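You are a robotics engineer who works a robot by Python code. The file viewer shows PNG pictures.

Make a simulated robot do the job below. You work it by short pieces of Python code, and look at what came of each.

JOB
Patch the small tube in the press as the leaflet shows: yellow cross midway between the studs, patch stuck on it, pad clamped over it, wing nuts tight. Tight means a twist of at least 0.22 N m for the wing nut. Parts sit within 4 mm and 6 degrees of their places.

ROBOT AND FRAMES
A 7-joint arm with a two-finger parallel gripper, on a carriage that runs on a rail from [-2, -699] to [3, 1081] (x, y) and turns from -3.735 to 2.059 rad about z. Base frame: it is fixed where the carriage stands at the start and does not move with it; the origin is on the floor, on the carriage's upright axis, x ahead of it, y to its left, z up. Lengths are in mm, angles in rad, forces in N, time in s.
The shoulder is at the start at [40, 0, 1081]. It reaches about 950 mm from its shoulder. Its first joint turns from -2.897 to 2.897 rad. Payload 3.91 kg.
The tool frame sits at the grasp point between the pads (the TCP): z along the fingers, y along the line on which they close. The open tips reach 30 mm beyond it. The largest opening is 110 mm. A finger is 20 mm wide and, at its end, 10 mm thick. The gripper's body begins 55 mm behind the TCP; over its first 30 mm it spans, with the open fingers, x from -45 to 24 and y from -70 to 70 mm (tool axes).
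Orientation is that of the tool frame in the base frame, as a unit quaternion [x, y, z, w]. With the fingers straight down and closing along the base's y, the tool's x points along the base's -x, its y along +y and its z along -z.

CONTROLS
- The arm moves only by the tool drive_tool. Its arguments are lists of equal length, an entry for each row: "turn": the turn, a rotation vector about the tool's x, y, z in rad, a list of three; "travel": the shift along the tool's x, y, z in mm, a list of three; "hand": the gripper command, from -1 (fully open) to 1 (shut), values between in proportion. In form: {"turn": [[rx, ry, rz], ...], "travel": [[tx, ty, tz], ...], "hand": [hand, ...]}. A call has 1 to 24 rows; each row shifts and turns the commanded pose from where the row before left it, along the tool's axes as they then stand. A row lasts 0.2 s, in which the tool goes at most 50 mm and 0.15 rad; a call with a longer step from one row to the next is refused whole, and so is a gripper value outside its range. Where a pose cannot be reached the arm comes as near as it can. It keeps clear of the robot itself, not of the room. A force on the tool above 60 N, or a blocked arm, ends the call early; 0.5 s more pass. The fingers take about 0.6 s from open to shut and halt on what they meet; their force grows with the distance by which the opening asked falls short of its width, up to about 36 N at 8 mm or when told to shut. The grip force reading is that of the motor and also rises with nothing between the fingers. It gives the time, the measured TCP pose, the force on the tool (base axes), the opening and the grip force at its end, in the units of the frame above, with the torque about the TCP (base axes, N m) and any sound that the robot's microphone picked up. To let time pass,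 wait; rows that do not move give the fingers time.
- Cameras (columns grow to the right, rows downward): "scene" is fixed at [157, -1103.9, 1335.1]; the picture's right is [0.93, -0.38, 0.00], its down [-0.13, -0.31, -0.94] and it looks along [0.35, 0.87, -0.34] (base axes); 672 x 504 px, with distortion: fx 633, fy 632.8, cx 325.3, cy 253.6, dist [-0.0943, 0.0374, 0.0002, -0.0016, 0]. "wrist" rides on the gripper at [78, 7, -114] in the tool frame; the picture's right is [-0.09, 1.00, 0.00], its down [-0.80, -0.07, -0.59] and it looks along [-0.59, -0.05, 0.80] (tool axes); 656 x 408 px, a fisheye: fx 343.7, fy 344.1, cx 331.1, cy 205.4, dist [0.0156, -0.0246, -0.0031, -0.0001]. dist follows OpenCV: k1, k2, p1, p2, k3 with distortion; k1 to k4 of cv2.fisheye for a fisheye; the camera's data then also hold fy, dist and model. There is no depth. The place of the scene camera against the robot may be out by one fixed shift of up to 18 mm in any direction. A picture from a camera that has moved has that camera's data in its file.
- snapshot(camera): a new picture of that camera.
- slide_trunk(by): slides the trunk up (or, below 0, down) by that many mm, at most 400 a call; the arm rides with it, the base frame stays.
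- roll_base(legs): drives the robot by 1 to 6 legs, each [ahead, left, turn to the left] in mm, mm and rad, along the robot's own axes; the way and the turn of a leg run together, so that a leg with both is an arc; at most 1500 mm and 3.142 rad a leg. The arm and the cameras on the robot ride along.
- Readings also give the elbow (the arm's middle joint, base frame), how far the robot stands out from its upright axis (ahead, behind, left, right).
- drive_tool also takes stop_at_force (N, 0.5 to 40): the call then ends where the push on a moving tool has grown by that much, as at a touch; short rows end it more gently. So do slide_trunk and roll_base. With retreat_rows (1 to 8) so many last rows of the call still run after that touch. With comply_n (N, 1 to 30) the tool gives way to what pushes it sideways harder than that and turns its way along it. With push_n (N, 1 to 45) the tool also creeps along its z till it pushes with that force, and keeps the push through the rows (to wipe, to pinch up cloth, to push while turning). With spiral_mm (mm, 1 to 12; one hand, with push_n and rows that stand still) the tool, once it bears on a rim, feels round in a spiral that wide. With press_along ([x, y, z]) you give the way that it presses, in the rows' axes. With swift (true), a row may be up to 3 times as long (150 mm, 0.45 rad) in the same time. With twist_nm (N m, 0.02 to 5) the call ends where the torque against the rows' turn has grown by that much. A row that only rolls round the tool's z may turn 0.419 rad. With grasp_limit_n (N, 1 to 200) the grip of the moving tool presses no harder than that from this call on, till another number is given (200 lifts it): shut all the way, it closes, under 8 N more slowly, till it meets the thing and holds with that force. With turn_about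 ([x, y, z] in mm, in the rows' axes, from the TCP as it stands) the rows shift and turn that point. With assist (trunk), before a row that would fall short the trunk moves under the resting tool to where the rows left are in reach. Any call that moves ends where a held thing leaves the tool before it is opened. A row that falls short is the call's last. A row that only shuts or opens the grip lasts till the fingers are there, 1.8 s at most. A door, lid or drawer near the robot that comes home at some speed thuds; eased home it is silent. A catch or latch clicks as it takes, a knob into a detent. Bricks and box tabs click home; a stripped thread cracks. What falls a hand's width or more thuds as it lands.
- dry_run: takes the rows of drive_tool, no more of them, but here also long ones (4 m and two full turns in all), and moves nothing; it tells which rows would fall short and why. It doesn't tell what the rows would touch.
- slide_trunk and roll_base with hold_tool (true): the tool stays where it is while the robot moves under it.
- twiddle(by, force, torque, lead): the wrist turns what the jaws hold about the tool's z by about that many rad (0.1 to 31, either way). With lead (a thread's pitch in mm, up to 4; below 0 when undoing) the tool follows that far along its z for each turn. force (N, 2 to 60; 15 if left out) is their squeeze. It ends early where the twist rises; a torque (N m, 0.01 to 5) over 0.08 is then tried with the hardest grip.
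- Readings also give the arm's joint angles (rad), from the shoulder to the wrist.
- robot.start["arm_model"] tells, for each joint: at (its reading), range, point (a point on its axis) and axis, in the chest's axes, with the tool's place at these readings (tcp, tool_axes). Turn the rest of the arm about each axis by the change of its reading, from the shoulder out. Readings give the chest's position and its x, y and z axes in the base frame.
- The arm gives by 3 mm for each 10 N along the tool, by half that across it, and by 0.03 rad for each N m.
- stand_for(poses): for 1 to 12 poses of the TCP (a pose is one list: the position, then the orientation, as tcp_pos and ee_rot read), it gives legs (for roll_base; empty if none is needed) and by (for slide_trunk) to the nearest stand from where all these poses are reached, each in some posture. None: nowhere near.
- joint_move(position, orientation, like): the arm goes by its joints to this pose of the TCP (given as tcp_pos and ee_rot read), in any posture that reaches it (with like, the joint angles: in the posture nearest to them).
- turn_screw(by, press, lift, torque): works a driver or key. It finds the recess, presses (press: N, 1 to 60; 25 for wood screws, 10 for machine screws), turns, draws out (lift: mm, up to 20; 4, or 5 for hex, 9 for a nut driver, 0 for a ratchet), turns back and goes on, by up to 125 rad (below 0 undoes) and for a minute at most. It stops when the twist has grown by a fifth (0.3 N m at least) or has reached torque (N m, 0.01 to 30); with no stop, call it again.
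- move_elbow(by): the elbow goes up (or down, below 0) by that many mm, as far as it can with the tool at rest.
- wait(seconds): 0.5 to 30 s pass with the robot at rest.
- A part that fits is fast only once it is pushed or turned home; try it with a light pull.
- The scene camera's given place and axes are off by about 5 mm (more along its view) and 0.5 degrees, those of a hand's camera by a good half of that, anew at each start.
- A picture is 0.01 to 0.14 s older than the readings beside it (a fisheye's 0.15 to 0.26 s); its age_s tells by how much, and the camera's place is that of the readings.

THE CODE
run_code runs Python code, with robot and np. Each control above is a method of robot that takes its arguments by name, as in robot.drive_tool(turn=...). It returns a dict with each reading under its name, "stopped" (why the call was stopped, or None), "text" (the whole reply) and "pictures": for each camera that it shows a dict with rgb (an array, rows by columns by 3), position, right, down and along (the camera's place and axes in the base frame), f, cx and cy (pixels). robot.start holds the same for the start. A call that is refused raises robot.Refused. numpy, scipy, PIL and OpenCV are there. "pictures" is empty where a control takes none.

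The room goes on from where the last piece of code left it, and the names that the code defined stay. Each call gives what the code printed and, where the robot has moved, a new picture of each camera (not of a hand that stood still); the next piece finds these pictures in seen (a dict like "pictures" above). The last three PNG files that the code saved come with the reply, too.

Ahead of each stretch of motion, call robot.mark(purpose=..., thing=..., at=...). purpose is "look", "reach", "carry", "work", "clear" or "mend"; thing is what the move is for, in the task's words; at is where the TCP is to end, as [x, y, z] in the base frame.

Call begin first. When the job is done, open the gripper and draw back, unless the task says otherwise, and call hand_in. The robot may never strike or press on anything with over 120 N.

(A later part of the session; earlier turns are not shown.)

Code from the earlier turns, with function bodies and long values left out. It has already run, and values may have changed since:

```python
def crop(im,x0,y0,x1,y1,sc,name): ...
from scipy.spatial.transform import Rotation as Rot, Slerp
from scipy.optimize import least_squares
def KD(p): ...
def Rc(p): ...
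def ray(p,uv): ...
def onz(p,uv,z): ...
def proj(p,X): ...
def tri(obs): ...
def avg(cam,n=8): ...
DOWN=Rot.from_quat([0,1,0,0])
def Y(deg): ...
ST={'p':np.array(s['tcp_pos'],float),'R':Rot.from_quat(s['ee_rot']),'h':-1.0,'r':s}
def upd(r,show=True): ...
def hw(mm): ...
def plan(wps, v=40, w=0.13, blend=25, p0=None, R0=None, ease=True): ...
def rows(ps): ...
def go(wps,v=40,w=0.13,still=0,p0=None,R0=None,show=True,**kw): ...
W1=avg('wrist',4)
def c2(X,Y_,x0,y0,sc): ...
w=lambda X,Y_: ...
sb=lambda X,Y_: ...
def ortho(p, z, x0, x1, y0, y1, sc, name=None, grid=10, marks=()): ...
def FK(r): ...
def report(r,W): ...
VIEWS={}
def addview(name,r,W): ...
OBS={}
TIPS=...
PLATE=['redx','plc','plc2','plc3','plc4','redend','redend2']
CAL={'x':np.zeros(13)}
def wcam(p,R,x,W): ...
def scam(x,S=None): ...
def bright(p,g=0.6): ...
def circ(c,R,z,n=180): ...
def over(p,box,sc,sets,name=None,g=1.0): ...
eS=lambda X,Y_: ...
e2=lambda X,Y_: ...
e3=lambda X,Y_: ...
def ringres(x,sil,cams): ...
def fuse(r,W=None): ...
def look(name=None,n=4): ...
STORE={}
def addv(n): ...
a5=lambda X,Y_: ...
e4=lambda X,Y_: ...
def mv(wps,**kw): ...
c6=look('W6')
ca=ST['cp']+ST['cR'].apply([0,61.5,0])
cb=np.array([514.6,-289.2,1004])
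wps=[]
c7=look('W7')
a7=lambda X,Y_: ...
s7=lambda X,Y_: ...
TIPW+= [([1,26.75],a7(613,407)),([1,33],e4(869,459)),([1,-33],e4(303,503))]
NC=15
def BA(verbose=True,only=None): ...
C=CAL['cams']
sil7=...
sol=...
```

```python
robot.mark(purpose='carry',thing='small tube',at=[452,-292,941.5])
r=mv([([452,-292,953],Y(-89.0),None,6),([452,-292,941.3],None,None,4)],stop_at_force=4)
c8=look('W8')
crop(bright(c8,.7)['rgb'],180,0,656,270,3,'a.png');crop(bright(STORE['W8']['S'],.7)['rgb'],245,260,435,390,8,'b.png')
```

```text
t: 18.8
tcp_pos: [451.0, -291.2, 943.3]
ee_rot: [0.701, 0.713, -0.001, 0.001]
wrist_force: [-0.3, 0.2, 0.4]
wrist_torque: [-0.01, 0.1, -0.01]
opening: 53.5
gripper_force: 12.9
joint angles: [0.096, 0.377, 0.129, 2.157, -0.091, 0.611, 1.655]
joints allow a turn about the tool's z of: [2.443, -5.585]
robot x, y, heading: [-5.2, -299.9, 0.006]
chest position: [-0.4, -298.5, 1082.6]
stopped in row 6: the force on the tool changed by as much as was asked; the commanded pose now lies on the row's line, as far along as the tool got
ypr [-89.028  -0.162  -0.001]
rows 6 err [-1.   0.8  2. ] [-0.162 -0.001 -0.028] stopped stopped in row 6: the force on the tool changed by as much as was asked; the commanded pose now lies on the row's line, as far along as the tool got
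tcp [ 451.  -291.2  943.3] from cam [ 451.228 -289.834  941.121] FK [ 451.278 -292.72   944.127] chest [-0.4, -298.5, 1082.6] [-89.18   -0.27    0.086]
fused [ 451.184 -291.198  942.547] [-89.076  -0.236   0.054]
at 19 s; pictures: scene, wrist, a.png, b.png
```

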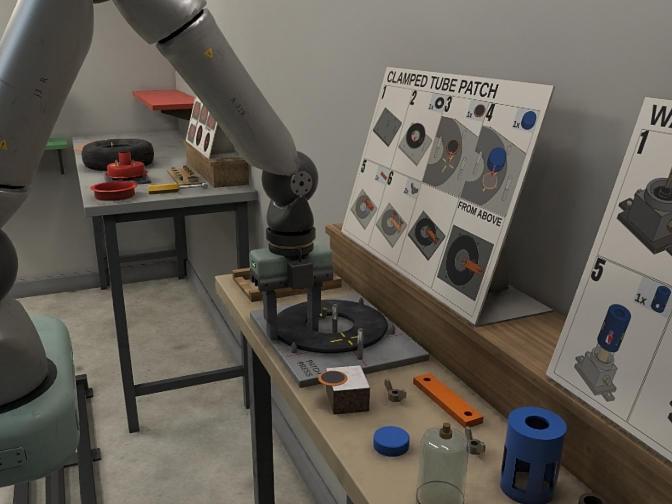

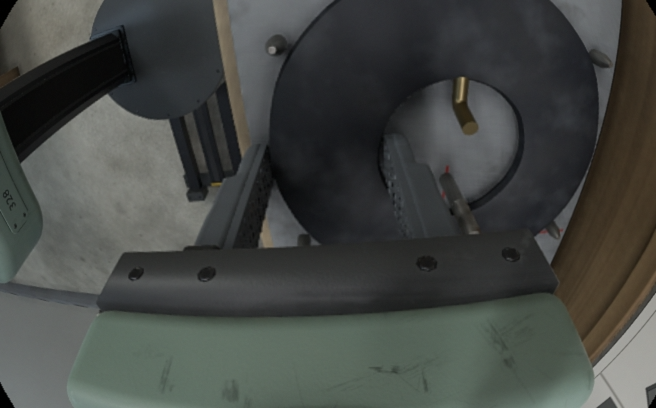

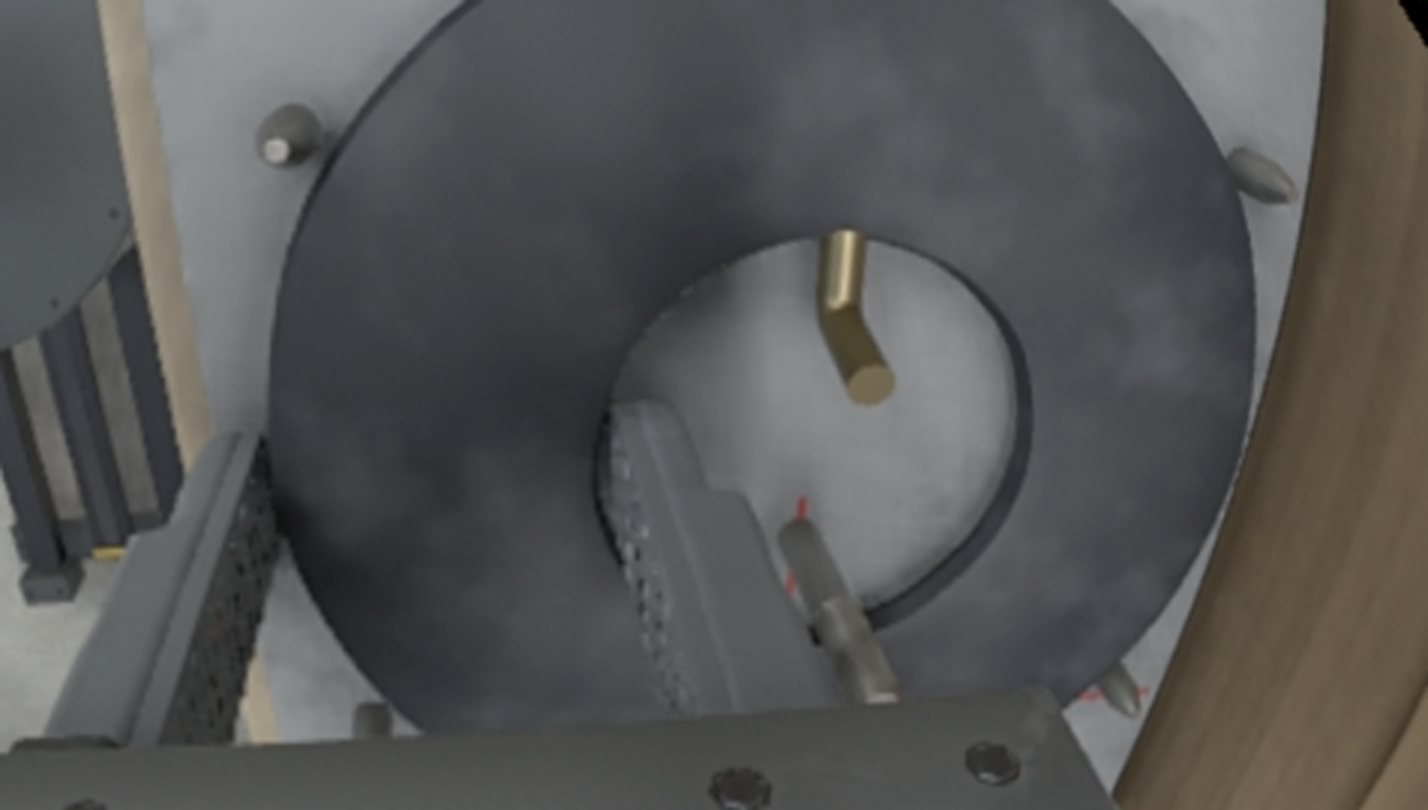

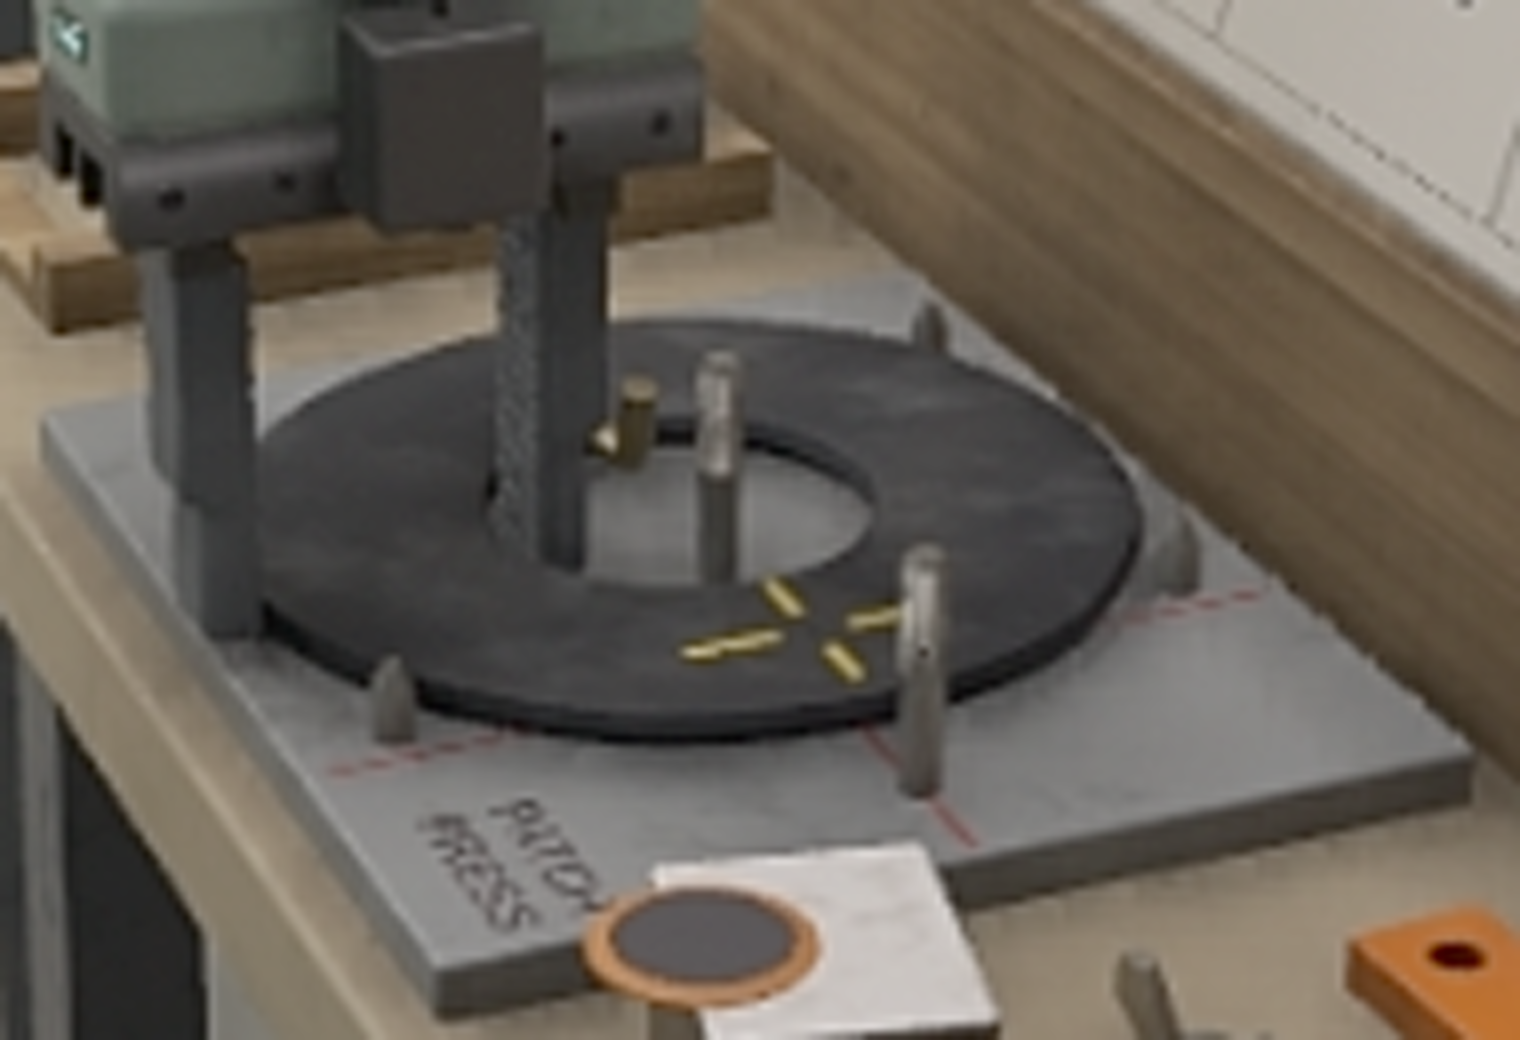

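```python
addv('W8')
OBS['redend']['W8']=a7(803,497);OBS['peg2']['W8']=a7(276,151);OBS['redend2']['W8']=a7(1150,691)
OBS['peg3']={'W8':a7(1292,191),'W2':w(1019,640),'W3':w(497,671),'W1':w(1470,614),'S':sb(733,286)}
OBS['peg4']={'W8':a7(1134,711),'W2':w(636,662),'W3':w(94,669),'W4':a5(462,1362),'S':sb(892,422)}
BA(only=['W8','redx','stud1top','stud2top','patch','blk1','peg1'])
C=CAL['cams']
sil8=[('W8',k,uv) for c,k,uv in sil7[:2]]+[('S','o',[s7(*a) for a in [(330,392),(480,340),(700,318),(900,340),(1050,402),(1143,520),(1095,635),(980,698),(800,737),(640,742),(450,716),(320,665)]])]
sol=least_squares(lambda x:np.concatenate(ringres(np.r_[x,87.6,36.3,9.3],sil8,C)),[515,-289.5,914,.01,0.01],diff_step=1e-4)
print(sol.x,np.degrees(sol.x[3:5]))
print('valve',tri([(C['W8'],a7(870,383)),(C['S'],s7(640,387))]))
print('cross',onz(C['S'],s7(814,630),sol.x[2]+4))
print(np.mean([CAL['X']['peg%d'%i] for i in (1,2,3,4)],0))
ortho(C['W1'],932.5,410,500,-510,-420,12,'a.png',5);ortho(C['W2'],932.5,410,500,-510,-420,12,'b.png',5)
pc=CAL['X']['patch']
over(C['S'],(310,358,376,420),20,[circ(pc,17.5,931.2),circ(pc,17.5,933.6),circ(pc,14.5,933.6)],'c.png');
```

```text
cost 63.32251304258381 135 cal [ 0.653  1.38  -0.725] [-0.223  0.207 -0.41 ] [17.552 11.549 -2.121] [0.321 0.308 0.104] [0.131 1.094 0.876] sd [0.409 0.314 1.493] [0.114 0.097 0.088] [0.136 1.52  0.181]
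W1 [ 470.222 -508.943 1050.219] [-0.491  0.117  0.024]
W2 [ 490.55  -321.311 1028.956] [ 0.212 -0.536  0.246]
W3 [ 519.446 -190.051  990.652] [-1.057 -0.502  0.013]
W4 [ 521.274 -187.671  944.408] [ 0.114  0.348 -0.233]
W7 [ 453.128 -288.441  964.012] [0.163 0.096 0.35 ]
W8 [ 451.853 -290.878  942.129] [ 0.669  0.319 -0.419]
redx [ 513.  -351.8  909.7] [0.4 0.4 1.6] {'W1': [-0.3, -0.7], 'W2': [0.3, 0.3], 'S': [-0.2, 0.0], 'W3': [-0.8, 0.1], 'W4': [0.5, -0.0]}
stud1top [ 512.8 -307.7  954.4] [0.3 0.3 1.5] {'W1': [0.2, 0.2], 'W2': [-0.1, -0.3], 'S': [0.2, 0.1], 'W3': [0.1, -0.1], 'W4': [-0.2, -0.2], 'W7': [0.4, -0.1]}
stud2top [ 513.  -394.8  954.1] [0.5 0.4 1.6] {'W1': [-0.1, 0.5], 'W2': [0.0, -0.4], 'S': [-0.1, -0.0]}
patch [ 442.2 -466.4  934.1] [0.5 0.5 1.6] {'W1': [0.3, -0.0], 'W2': [-0.3, 0.2], 'S': [-0.1, 0.6]}
blk1 [ 444.8 -439.4  931.7] [0.5 0.4 1.6] {'W1': [0.1, 0.0], 'W2': [-0.1, 0.0], 'S': [-0.1, 0.1]}
peg1 [ 435.  -344.5  924.3] [0.4 0.4 1.6] {'W1': [0.1, 0.2], 'W2': [-0.1, 0.1], 'S': [-0.4, 0.3], 'W4': [-0.0, -0.1]}
peg2 [ 435.  -235.4  924.4] [0.3 0.3 1.6] {'W1': [0.9, 0.5], 'W2': [-0.6, 0.0], 'S': [0.0, 0.6], 'W7': [-0.4, -0.1], 'W8': [0.1, -0.0]}
redend [ 512.9 -299.9  909.6] [0.3 0.3 1.6] {'W2': [0.0, -0.2], 'W3': [-0.1, -0.2], 'W4': [0.2, 0.1], 'W7': [-0.0, 0.1], 'W8': [0.2, 0.1]}
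redend2 [ 606.9 -352.3  909.6] [0.6 0.5 1.6] {'W2': [-0.4, -0.1], 'W3': [0.3, -1.0], 'W4': [0.0, 0.8], 'W8': [0.0, -0.1]}
peg3 [ 591.8 -235.1  922.9] [0.6 0.4 1.6] {'W8': [-0.4, -0.1], 'W2': [1.4, 1.0], 'W3': [-0.5, -0.1], 'W1': [0.2, 0.3], 'S': [0.3, 1.1]}
peg4 [ 590.6 -343.9  923.8] [0.6 0.5 1.6] {'W8': [0.2, -0.0], 'W2': [-0.2, 1.4], 'W3': [0.1, -0.8], 'W4': [-0.1, 0.1], 'S': [-0.8, 0.3]}
[[-0.1 -0.7  0.5  0.1 -0.   0.1  0.5 -0.1  0.   0.3 -0.9]
 [ 0.4  0.1  0.2  0.6  0.2  0.3  0.3 -0.7 -0.3 -0.1 -0.4]]
[[ 0.2  0.8  0.5  0.8  0.4]
 [ 0.1  0.1  0.3 -0.2 -0.2]]
[ 512.919 -288.906  914.558   -0.007   -0.002] [-0.415 -0.118]
valve (array([ 512.608, -268.384,  932.333]), [array([0.7, 0.2]), array([-0.2,  0.1])])
cross [ 513.146 -349.894  918.558]
[ 513.079 -289.708  923.861]
at 19 s; pictures: a.png, b.png, c.png
```

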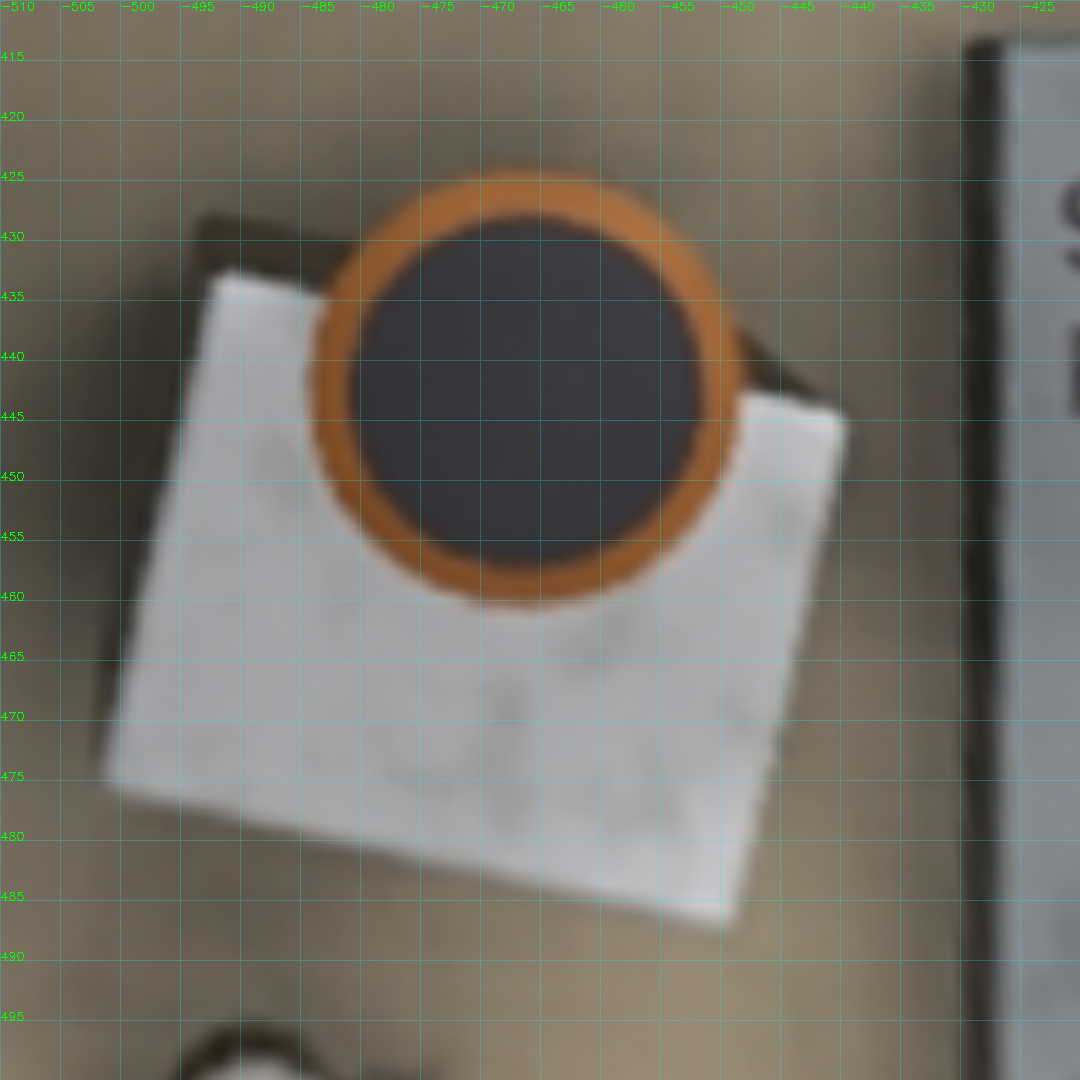

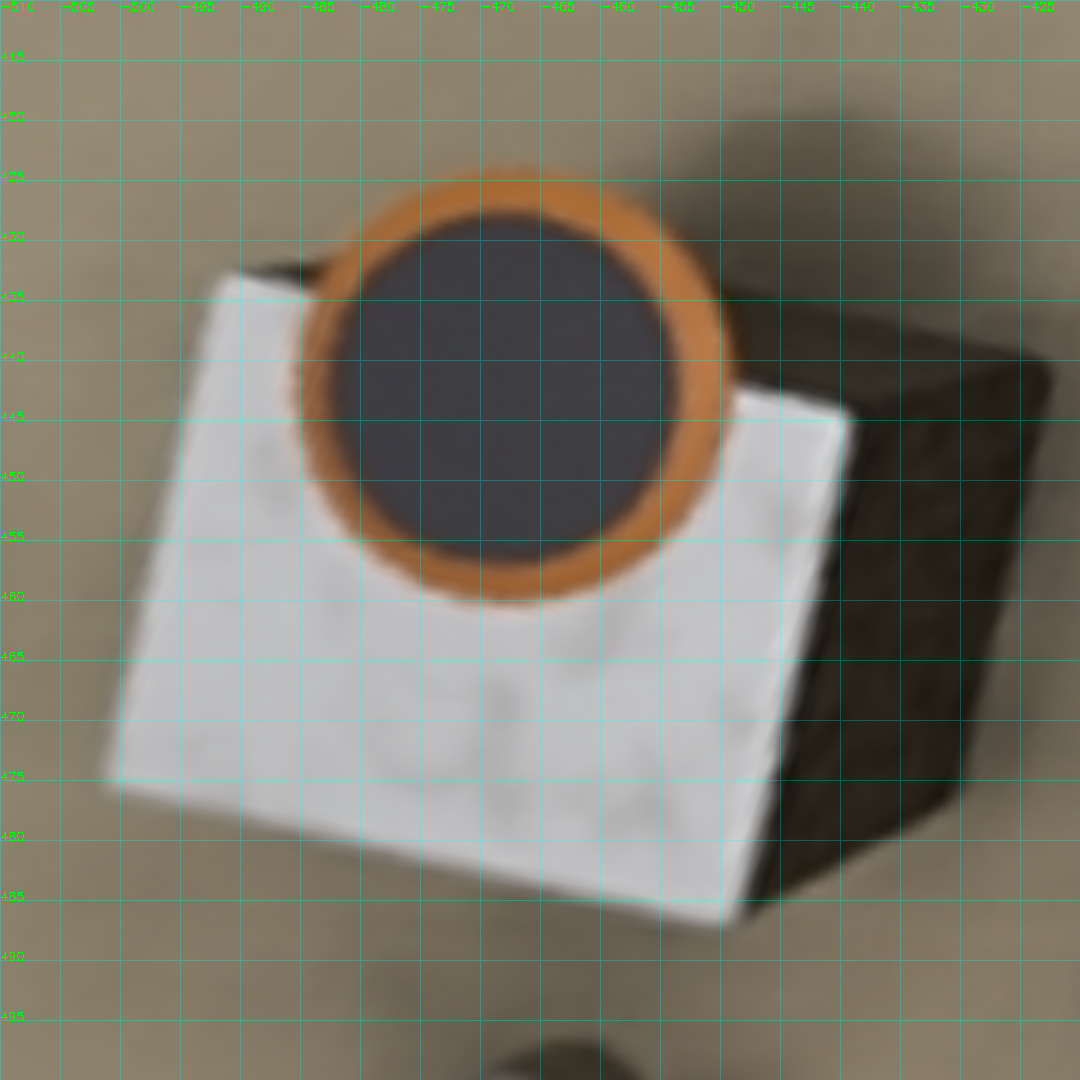

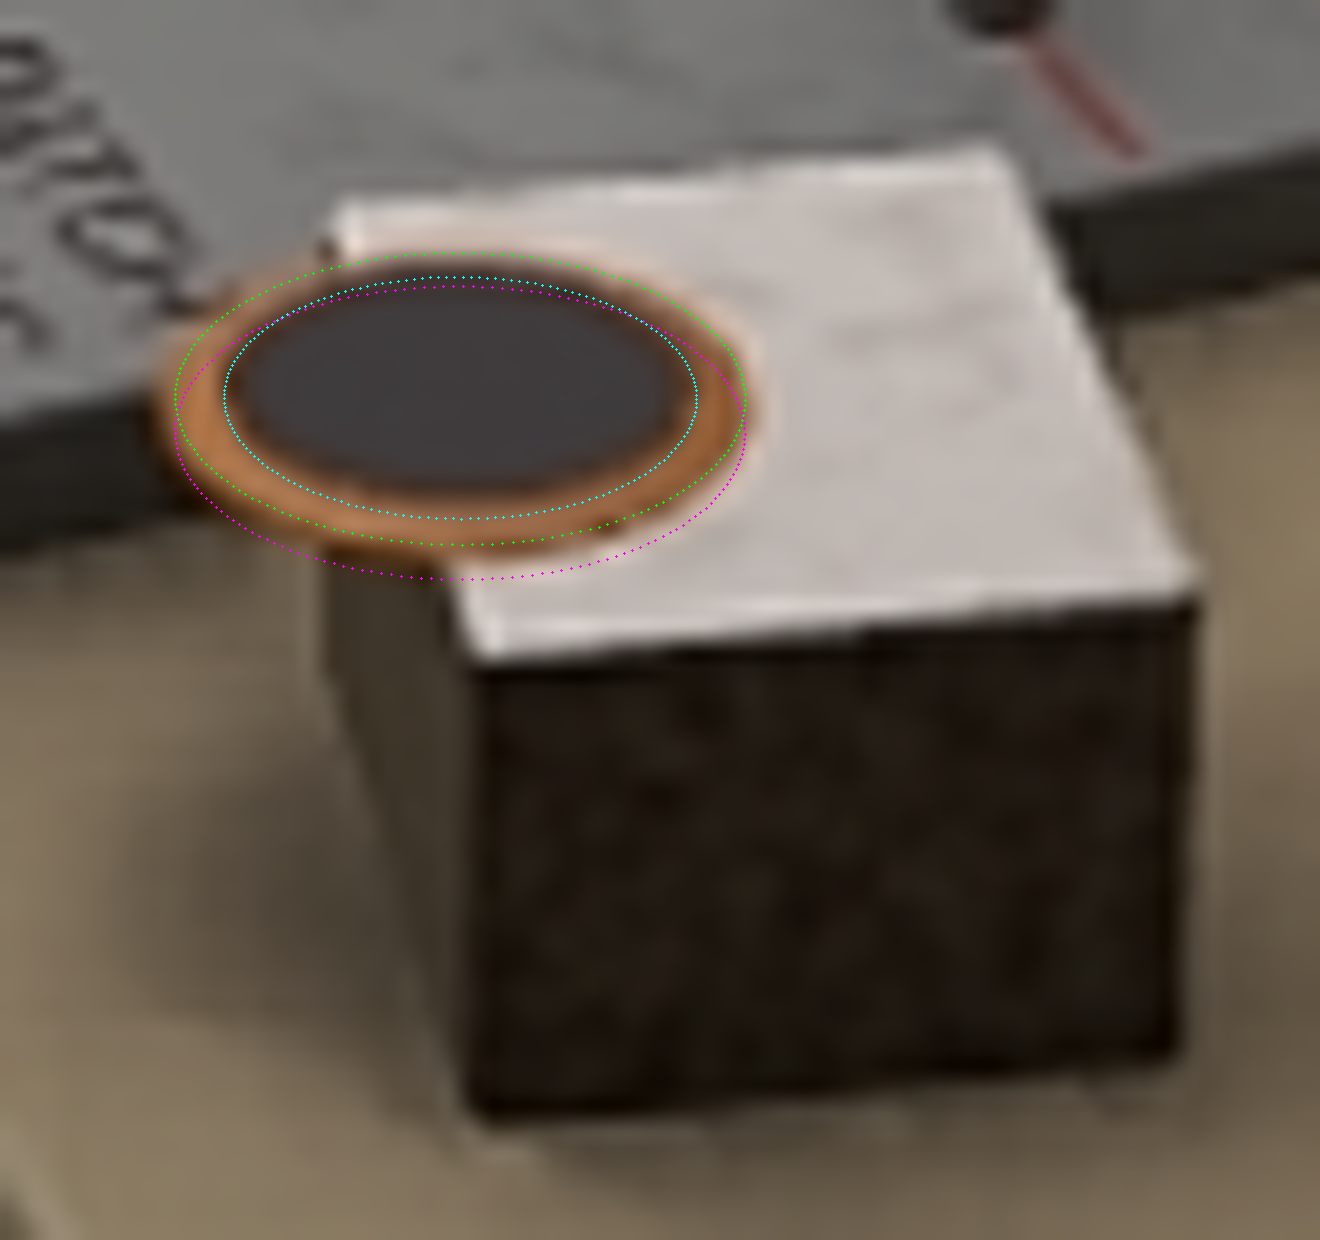

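```python
ST['cp']=np.array([451.8,-291.4,942.3])
robot.mark(purpose='clear',thing='small tube',at=[451,-293,968])
upd(robot.drive_tool(turn=[[0,0,0]],travel=[[0,0,0]],hand=[hw(66)]),False);ST['h']=hw(66)
robot.mark(purpose='reach',thing='patch',at=[442,-466.6,978])
r=mv([([451.5,-291.5,962],None,None,16),([449,-310,984],Y(-80),None,25),([442.5,-455,988],Y(-18),hw(48)),([442,-466.6,978],Y(-12.9),None,15)],w=0.14)
c9=look('W9')
crop(c9['rgb'],180,0,656,270,3,'a.png');ortho(c9,934.4,410,500,-510,-420,12,'b.png',5);ortho(bright(c9,.7),918.8,460,570,-410,-270,10,'c.png',5);
```

```text
t: 22.4
tcp_pos: [442.7, -465.6, 978.5]
ee_rot: [0.112, 0.994, -0.001, 0.001]
wrist_force: [-1.2, 0.4, -0.3]
wrist_torque: [-0.01, -0.01, 0.0]
opening: 48.4
gripper_force: 0.0
joint angles: [0.639, 0.367, 0.283, 2.051, -0.15, 0.744, -0.035]
joints allow a turn about the tool's z of: [4.189, -3.84]
robot x, y, heading: [-5.2, -299.8, 0.006]
chest position: [-0.4, -298.3, 1082.6]
ypr [-12.857  -0.127  -0.101]
rows 13 err [0.7 1.  0.5] [-0.127 -0.101  0.043] stopped None
tcp [ 442.7 -465.6  978.5] from cam [ 443.02  -466.925  978.686] FK [ 442.313 -467.536  979.331] chest [-0.4, -298.3, 1082.6] [-13.069   0.082  -0.043]
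fused [ 442.613 -466.559  978.457] [-12.9    -0.024  -0.053]
at 22 s; pictures: scene, wrist, a.png, b.png, c.png
```

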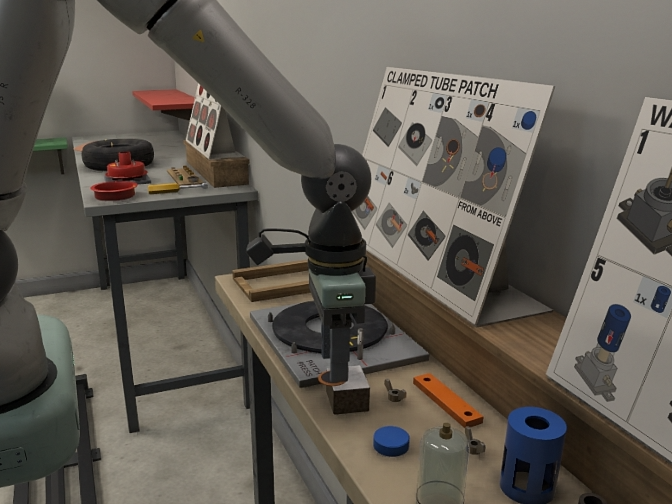

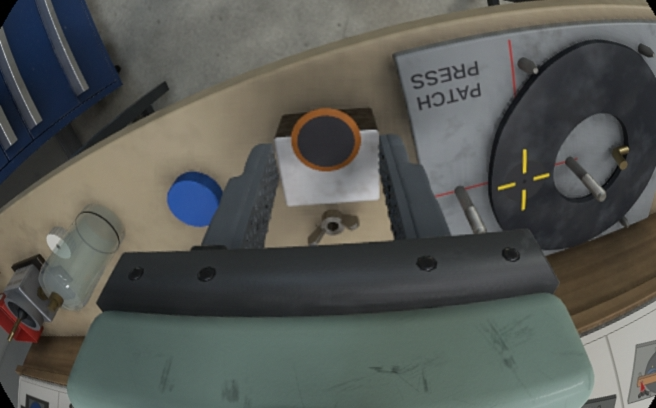

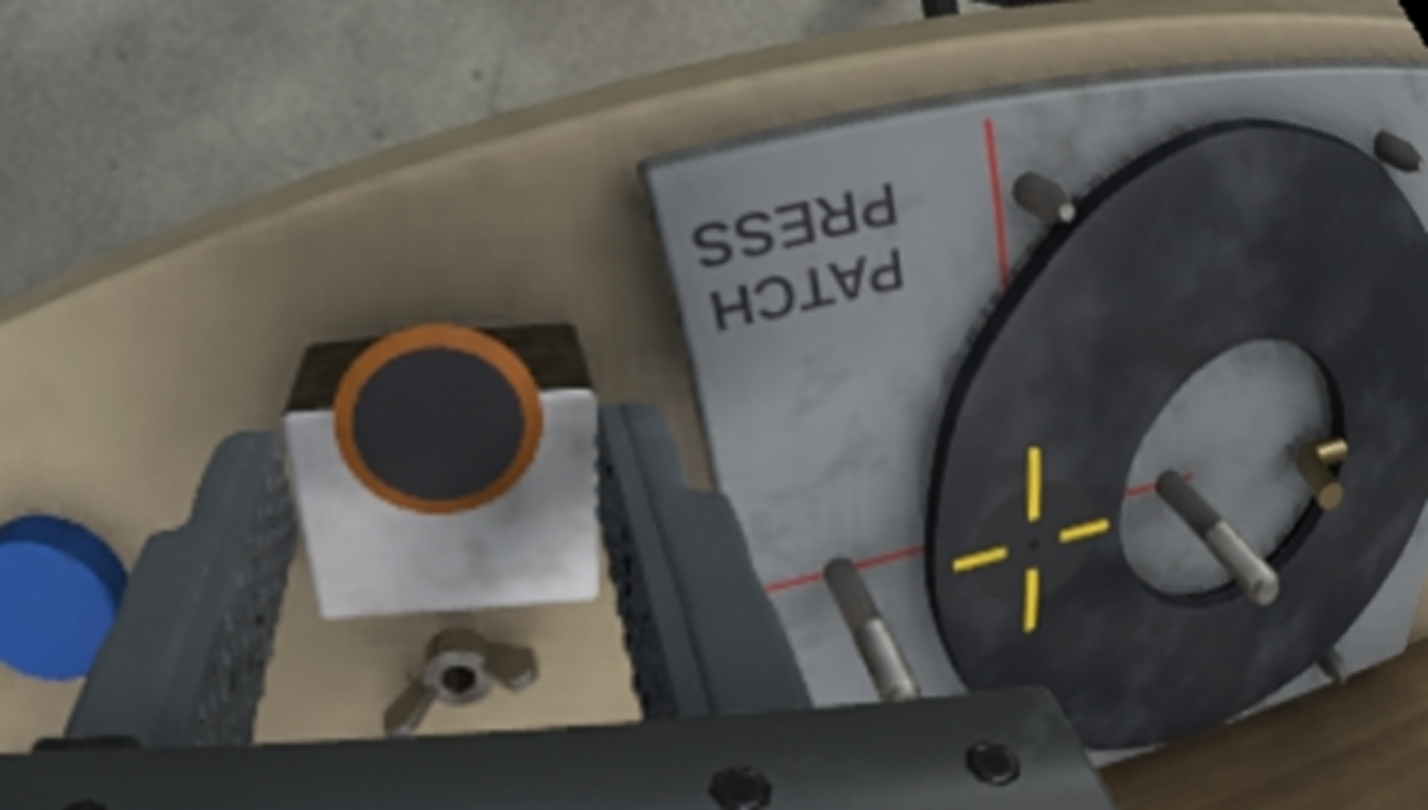

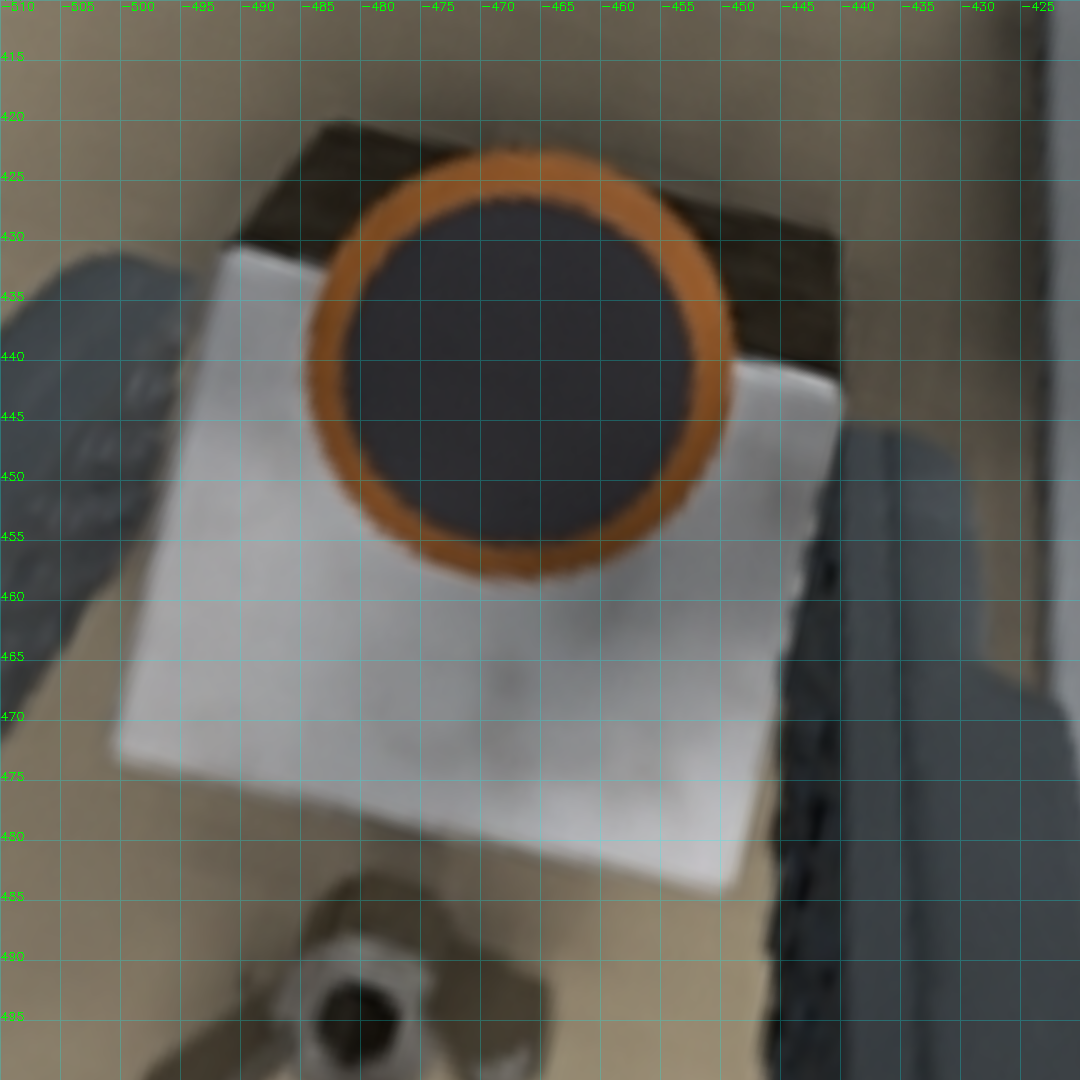

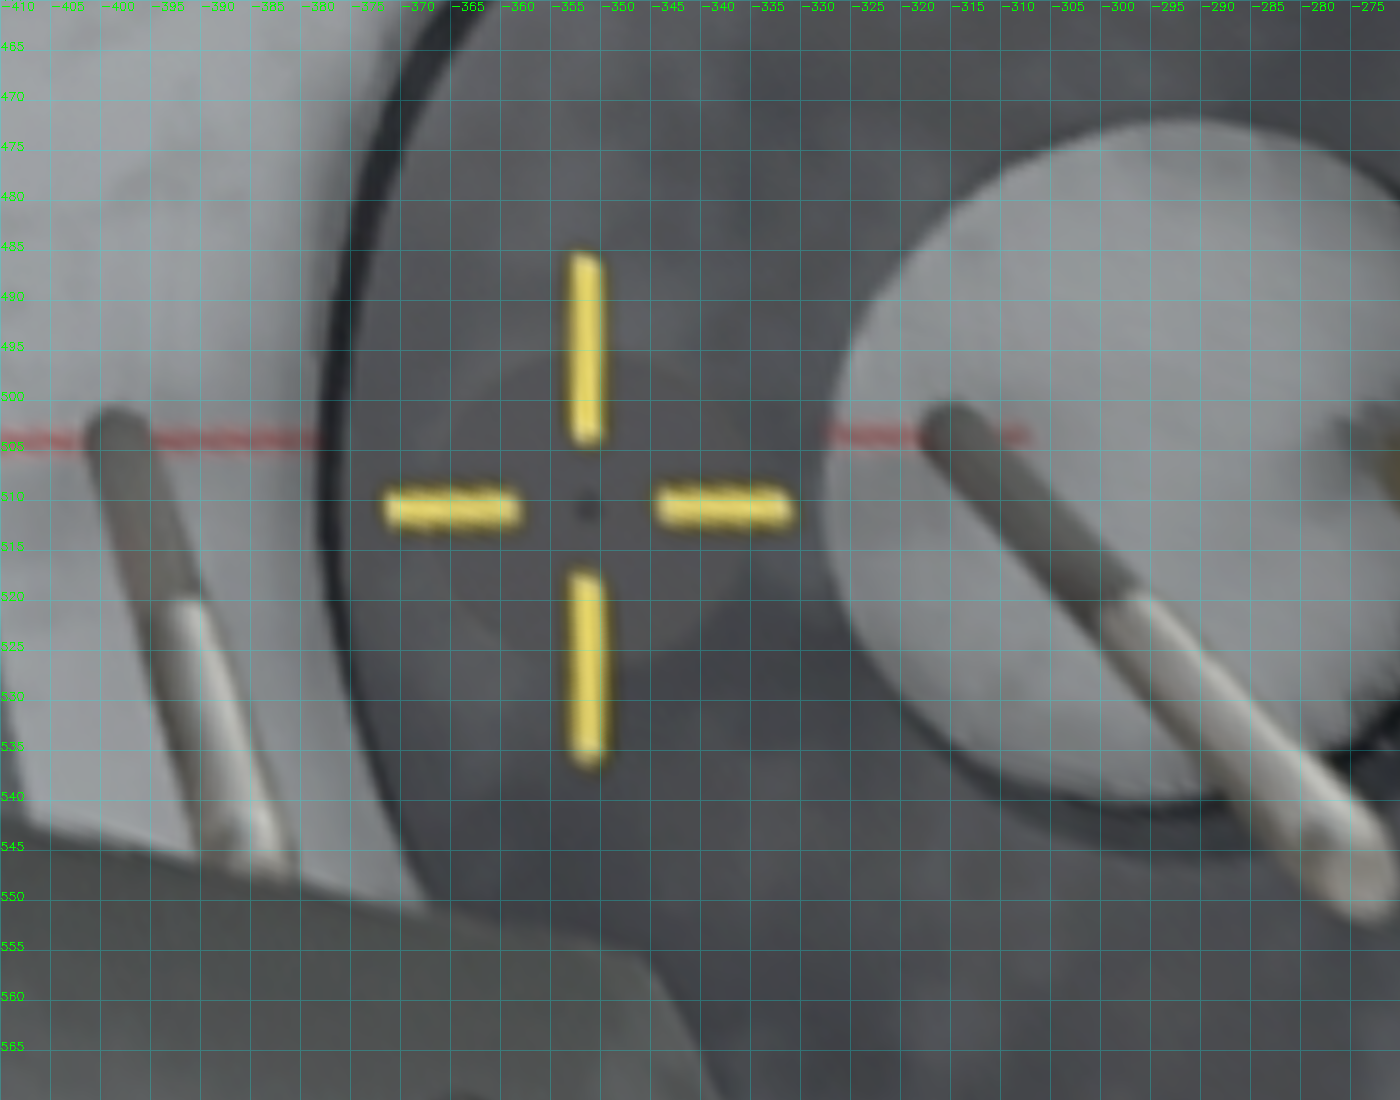

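```python
addv('W9')
for k,uv in {'redend':(1193,475),'redend3':(988,119),'peg1':(1067,210),'peg2':(1419,162),'stud1top':(1267,587),'patch':(438,422),'blk1':(593,391),'blk2':(599,599),'nut1':(459,678),'plc':(649,169)}.items(): OBS[k]['W9']=a7(*uv)
OBS['cross2']={'W9':a7(1033,544),'S':s7(814,630)}
BA(only=['W9','redx','stud2top'])
C=CAL['cams'];pc=CAL['X']['patch'];p9=CAL['ps']['W9'][0]
pcc=onz(C['W9'],a7(438,422),pc[2]);d=pcc-p9;print(pcc,d)
ST['cp']=p9.copy()
tgt=[pcc[0],pcc[1],962.5]
robot.mark(purpose='reach',thing='patch',at=[float(x) for x in tgt])
r=mv([([pcc[0],pcc[1],969],None,hw(43),5),(tgt,None,None,1.5)],stop_at_force=2.5)
c10=look('W10')
crop(c10['rgb'],230,90,430,230,7,'a.png');crop(STORE['W10']['S']['rgb'],305,345,385,420,14,'b.png')
```

```text
cost 77.23561704504381 156 cal [ 0.585  1.479 -0.789] [-0.188  0.155 -0.33 ] [16.621 11.582 -1.8  ] [0.3   0.356 0.121] [0.132 1.125 0.892] sd [0.399 0.306 1.501] [0.113 0.095 0.089] [0.135 1.527 0.177]
W1 [ 469.878 -509.111 1050.156] [-0.834 -0.051 -0.039]
W2 [ 490.386 -321.399 1028.972] [ 0.048 -0.623  0.263]
W3 [ 519.412 -190.055  990.604] [-1.092 -0.506 -0.035]
W4 [ 521.245 -187.691  944.323] [ 0.086  0.328 -0.318]
W7 [ 452.968 -288.396  963.935] [0.003 0.141 0.273]
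W8 [ 451.685 -290.812  942.009] [ 0.5    0.386 -0.538]
W9 [ 443.532 -466.426  978.774] [0.919 0.133 0.317]
redx [ 512.7 -351.9  909.5] [0.4 0.4 1.6] {'W1': [-0.3, -0.8], 'W2': [0.3, 0.3], 'S': [-0.2, 0.1], 'W3': [-0.8, 0.2], 'W4': [0.5, 0.0]}
plc [ 415.3 -418.6  909.2] [0.4 0.4 1.6] {'W1': [-0.4, 0.1], 'W2': [-0.5, -0.0], 'S': [-0.1, -0.6], 'W9': [0.5, -0.1]}
stud1top [ 512.6 -307.8  954.1] [0.3 0.3 1.5] {'W1': [0.2, 0.1], 'W2': [-0.2, -0.4], 'S': [0.2, 0.2], 'W3': [0.1, -0.1], 'W4': [-0.2, -0.4], 'W7': [0.3, -0.1], 'W9': [0.1, 0.9]}
stud2top [ 512.7 -395.   954. ] [0.5 0.4 1.6] {'W1': [-0.0, 0.5], 'W2': [-0.0, -0.4], 'S': [-0.1, 0.0]}
patch [ 441.7 -466.6  933.8] [0.5 0.4 1.6] {'W1': [0.2, -0.2], 'W2': [-0.2, 0.0], 'S': [-0.1, 0.8], 'W9': [0.1, 0.3]}
blk1 [ 444.6 -439.6  931.7] [0.5 0.3 1.6] {'W1': [-0.0, 0.2], 'W2': [-0.3, 0.2], 'S': [0.0, 0.1], 'W9': [0.2, -0.4]}
blk2 [ 487.2 -449.1  932.1] [0.5 0.4 1.6] {'W1': [0.0, 0.1], 'W2': [0.1, 0.3], 'S': [-0.2, -0.2], 'W9': [-0.2, -0.3]}
nut1 [ 518.5 -487.5  906.5] [0.6 0.4 1.7] {'W1': [0.2, -0.6], 'W2': [0.2, 0.2], 'S': [0.5, -0.4], 'W9': [-0.3, -0.0]}
peg1 [ 434.7 -344.4  924.3] [0.3 0.3 1.6] {'W1': [0.4, 0.2], 'W2': [0.1, 0.1], 'S': [-0.4, 0.2], 'W4': [-0.1, -0.1], 'W9': [-0.4, 0.0]}
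peg2 [ 434.8 -235.4  923.7] [0.3 0.3 1.6] {'W1': [0.5, 0.2], 'W2': [-0.9, -0.2], 'S': [-0.0, 1.0], 'W7': [-0.4, -0.1], 'W8': [0.1, -0.1], 'W9': [0.2, 0.4]}
redend [ 512.7 -299.9  909.5] [0.3 0.3 1.6] {'W2': [0.2, -0.3], 'W3': [-0.1, -0.2], 'W4': [0.3, 0.2], 'W7': [-0.1, 0.1], 'W8': [0.2, 0.1], 'W9': [-0.4, -0.0]}
redend3 [ 419.2 -351.7  909.5] [0.4 0.3 1.6] {'W4': [0.2, 0.3], 'W2': [0.4, -0.1], 'W1': [-0.4, -0.8], 'W7': [0.3, 0.3], 'W9': [0.1, -0.1]}
cross2 [ 512.3 -351.4  919.1] [0.9 0.7 1.8] {'W9': [0.0, 0.0], 'S': [-0.0, 0.0]}
[[-0.1 -0.6  0.5  0.2 -0.   0.1  0.5 -0.   0.   0.3 -0.9]
 [ 0.2 -0.   0.4  0.8  0.1  0.2  0.5 -0.6 -0.4 -0.2 -0.3]]
[[ 0.2  0.9  0.5  0.8  0.4]
 [ 0.1  0.1  0.3 -0.3 -0.3]]
[ 441.522 -466.546  933.801] [ -2.01   -0.12  -44.973]
t: 24.4
tcp_pos: [439.2, -468.4, 965.8]
ee_rot: [0.113, 0.994, -0.001, 0.001]
wrist_force: [0.2, -0.1, 0.1]
wrist_torque: [0.0, 0.04, -0.02]
opening: 44.5
gripper_force: 0.0
joint angles: [0.635, 0.386, 0.274, 2.068, -0.161, 0.705, -0.031]
joints allow a turn about the tool's z of: [4.189, -3.84]
robot x, y, heading: [-5.2, -299.8, 0.006]
chest position: [-0.4, -298.4, 1082.6]
stopped in row 8: the force on the tool changed by as much as was asked; the commanded pose now lies on the row's line, as far along as the tool got
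ypr [-12.971  -0.127  -0.101]
rows 8 err [-2.322 -1.854  3.3  ] [-0.127 -0.101 -0.071] stopped stopped in row 8: the force on the tool changed by as much as was asked; the commanded pose now lies on the row's line, as far along as the tool got
tcp [ 439.2 -468.4  965.8] from cam [ 440.771 -467.373  964.586] FK [ 440.077 -468.704  966.452] chest [-0.4, -298.4, 1082.6] [-12.975  -0.105  -0.13 ]
fused [ 439.971 -468.038  965.245] [-12.965  -0.053  -0.089]
at 24 s; pictures: scene, wrist, a.png, b.png
```

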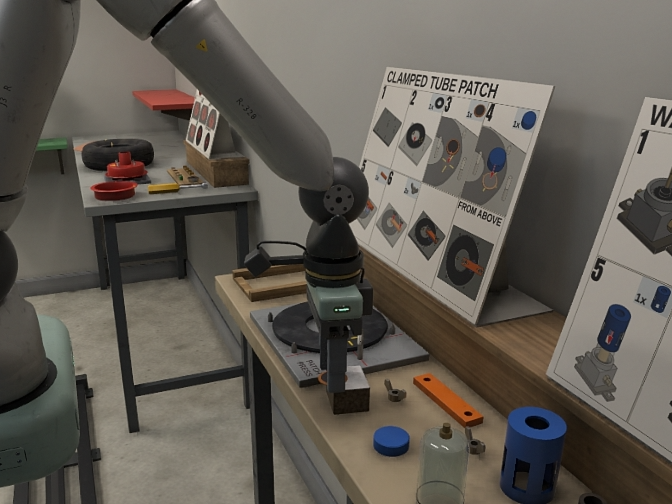

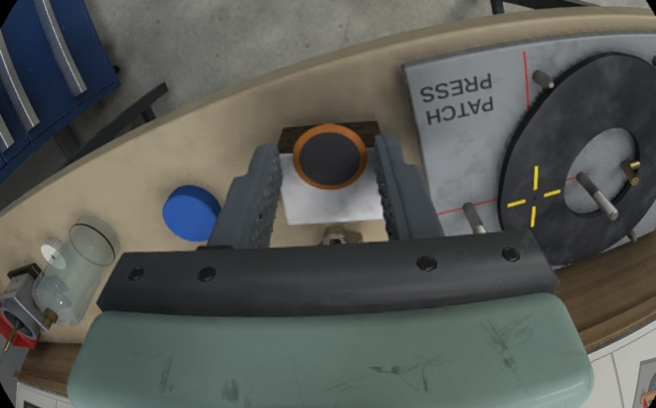

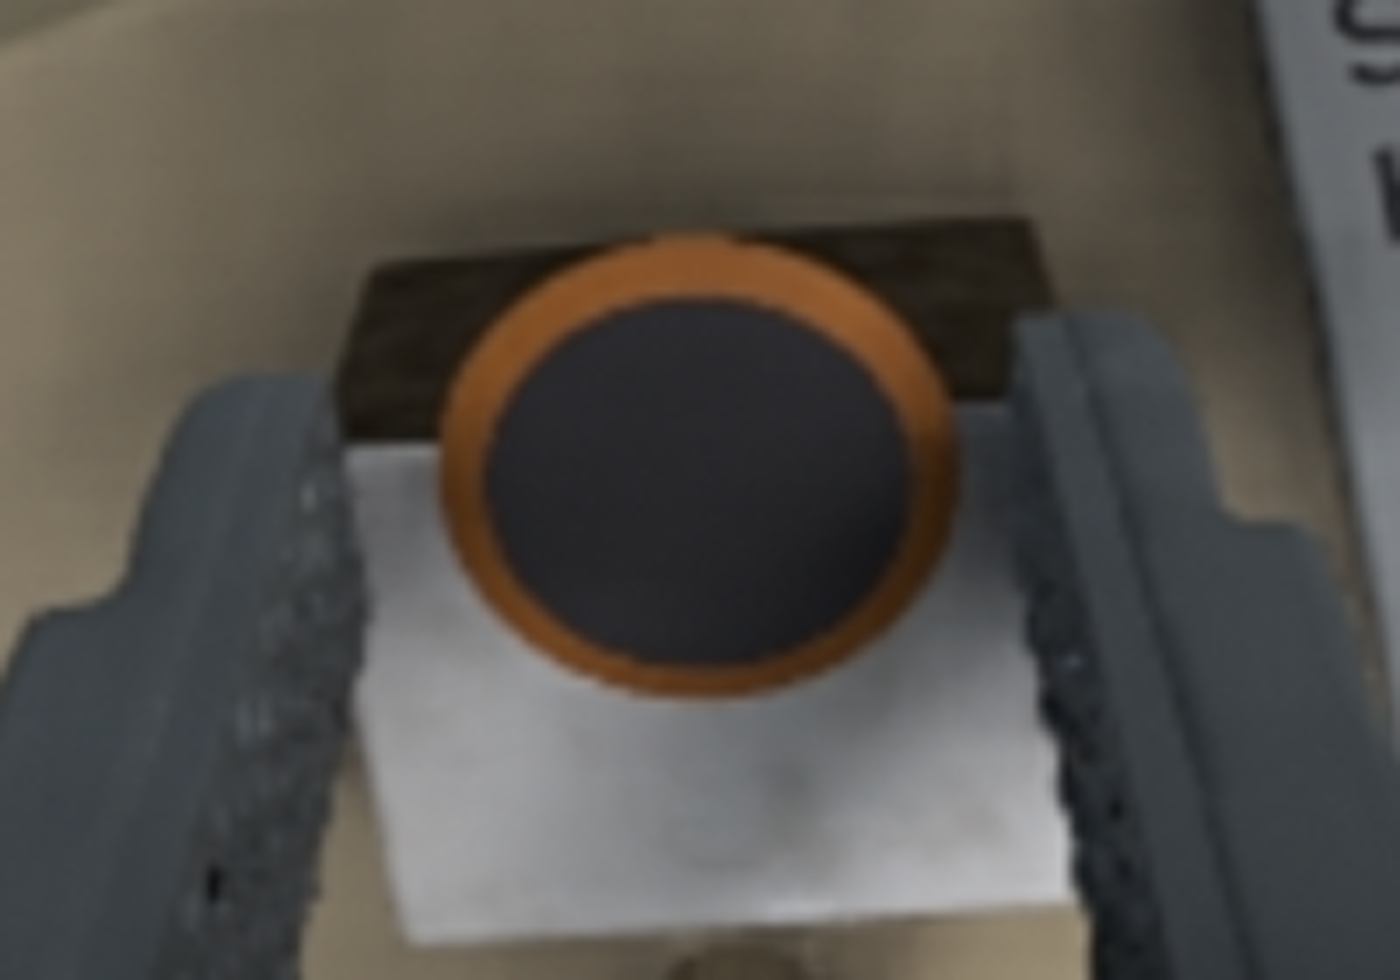

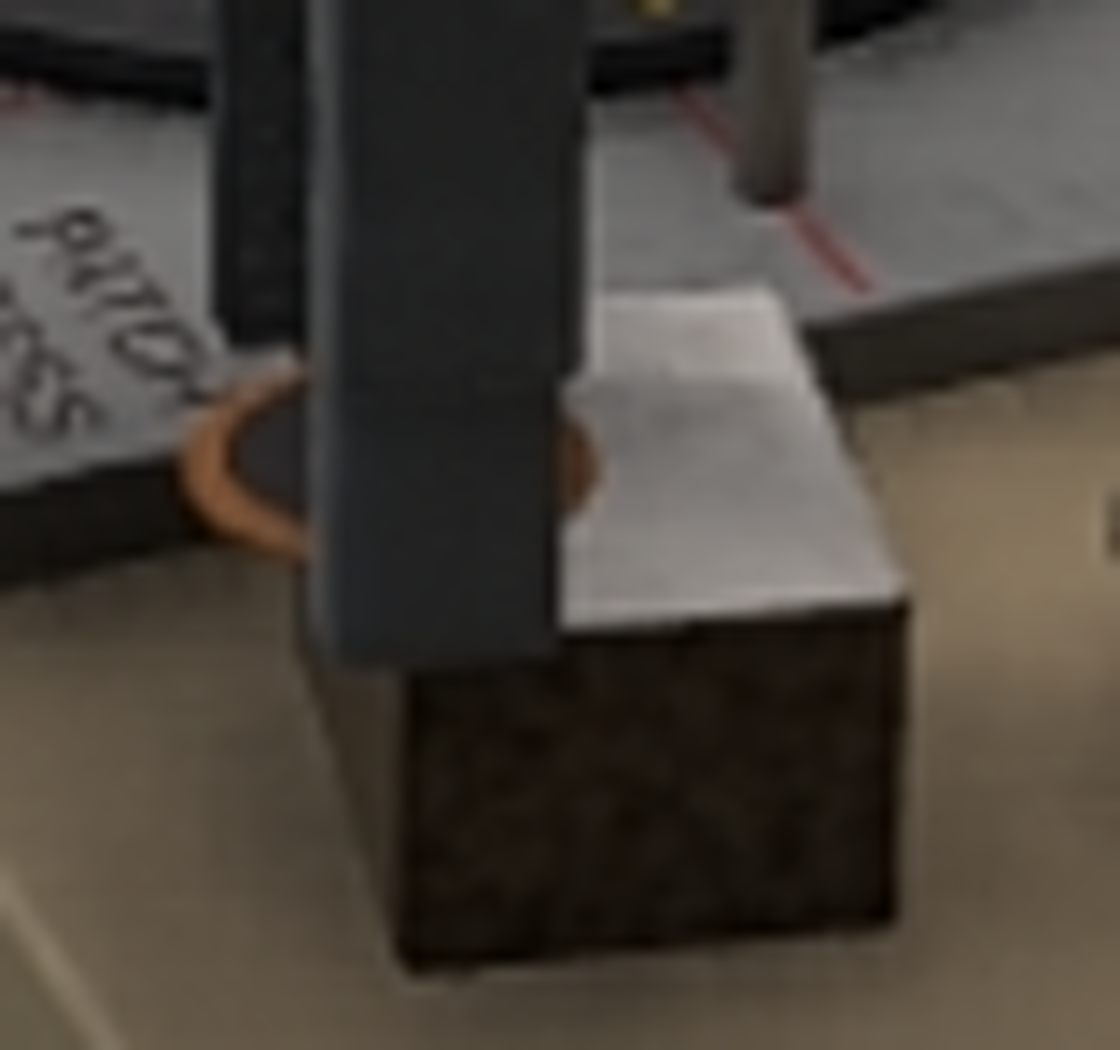

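```python
ST['cp']=np.array([440.8,-467.4,965.0])
def rel(ds,hands,turns=None,show=True,**kw):
    # ds in base axes
    tr=[ST['cR'].inv().apply(d).tolist() for d in ds]
    r=robot.drive_tool(turn=[[0,0,0]]*len(ds),travel=tr,hand=[float(h) for h in hands],**kw)
    ST['cp']=ST['cp']+np.sum(ds,0);ST['h']=float(hands[-1]);return upd(r,show)
Z=[0,0,0]
robot.mark(purpose='reach',thing='patch',at=[441,-466.6,965])
r=rel([[.3,.9,-.1],Z,Z,Z],[1,1,1,1],grasp_limit_n=7.5)
c11=look('W11')
crop(c11['rgb'],230,90,430,230,7,'a.png');crop(STORE['W11']['S']['rgb'],305,345,385,420,14,'b.png')
```

```text
t: 26.1
tcp_pos: [439.4, -466.1, 965.0]
ee_rot: [0.113, 0.994, -0.001, 0.001]
wrist_force: [-0.2, -0.1, 0.1]
mean force: [0.16, 0.12, -0.27]
wrist_torque: [-0.04, -0.01, 0.01]
opening: 35.3
gripper_force: 8.1
joint angles: [0.632, 0.386, 0.274, 2.07, -0.161, 0.705, -0.028]
joints allow a turn about the tool's z of: [4.189, -3.84]
robot x, y, heading: [-5.2, -299.9, 0.006]
chest position: [-0.4, -298.5, 1082.6]
ypr [-12.971  -0.127  -0.101]
tcp [ 439.4 -466.1  965. ] from cam [ 441.071 -466.073  963.786] FK [ 439.76  -467.217  965.933] chest [-0.4, -298.5, 1082.6] [-12.963   0.007  -0.112]
fused [ 440.037 -466.342  964.542] [-12.94   -0.058  -0.104]
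at 26 s; pictures: scene, wrist, a.png, b.png
```

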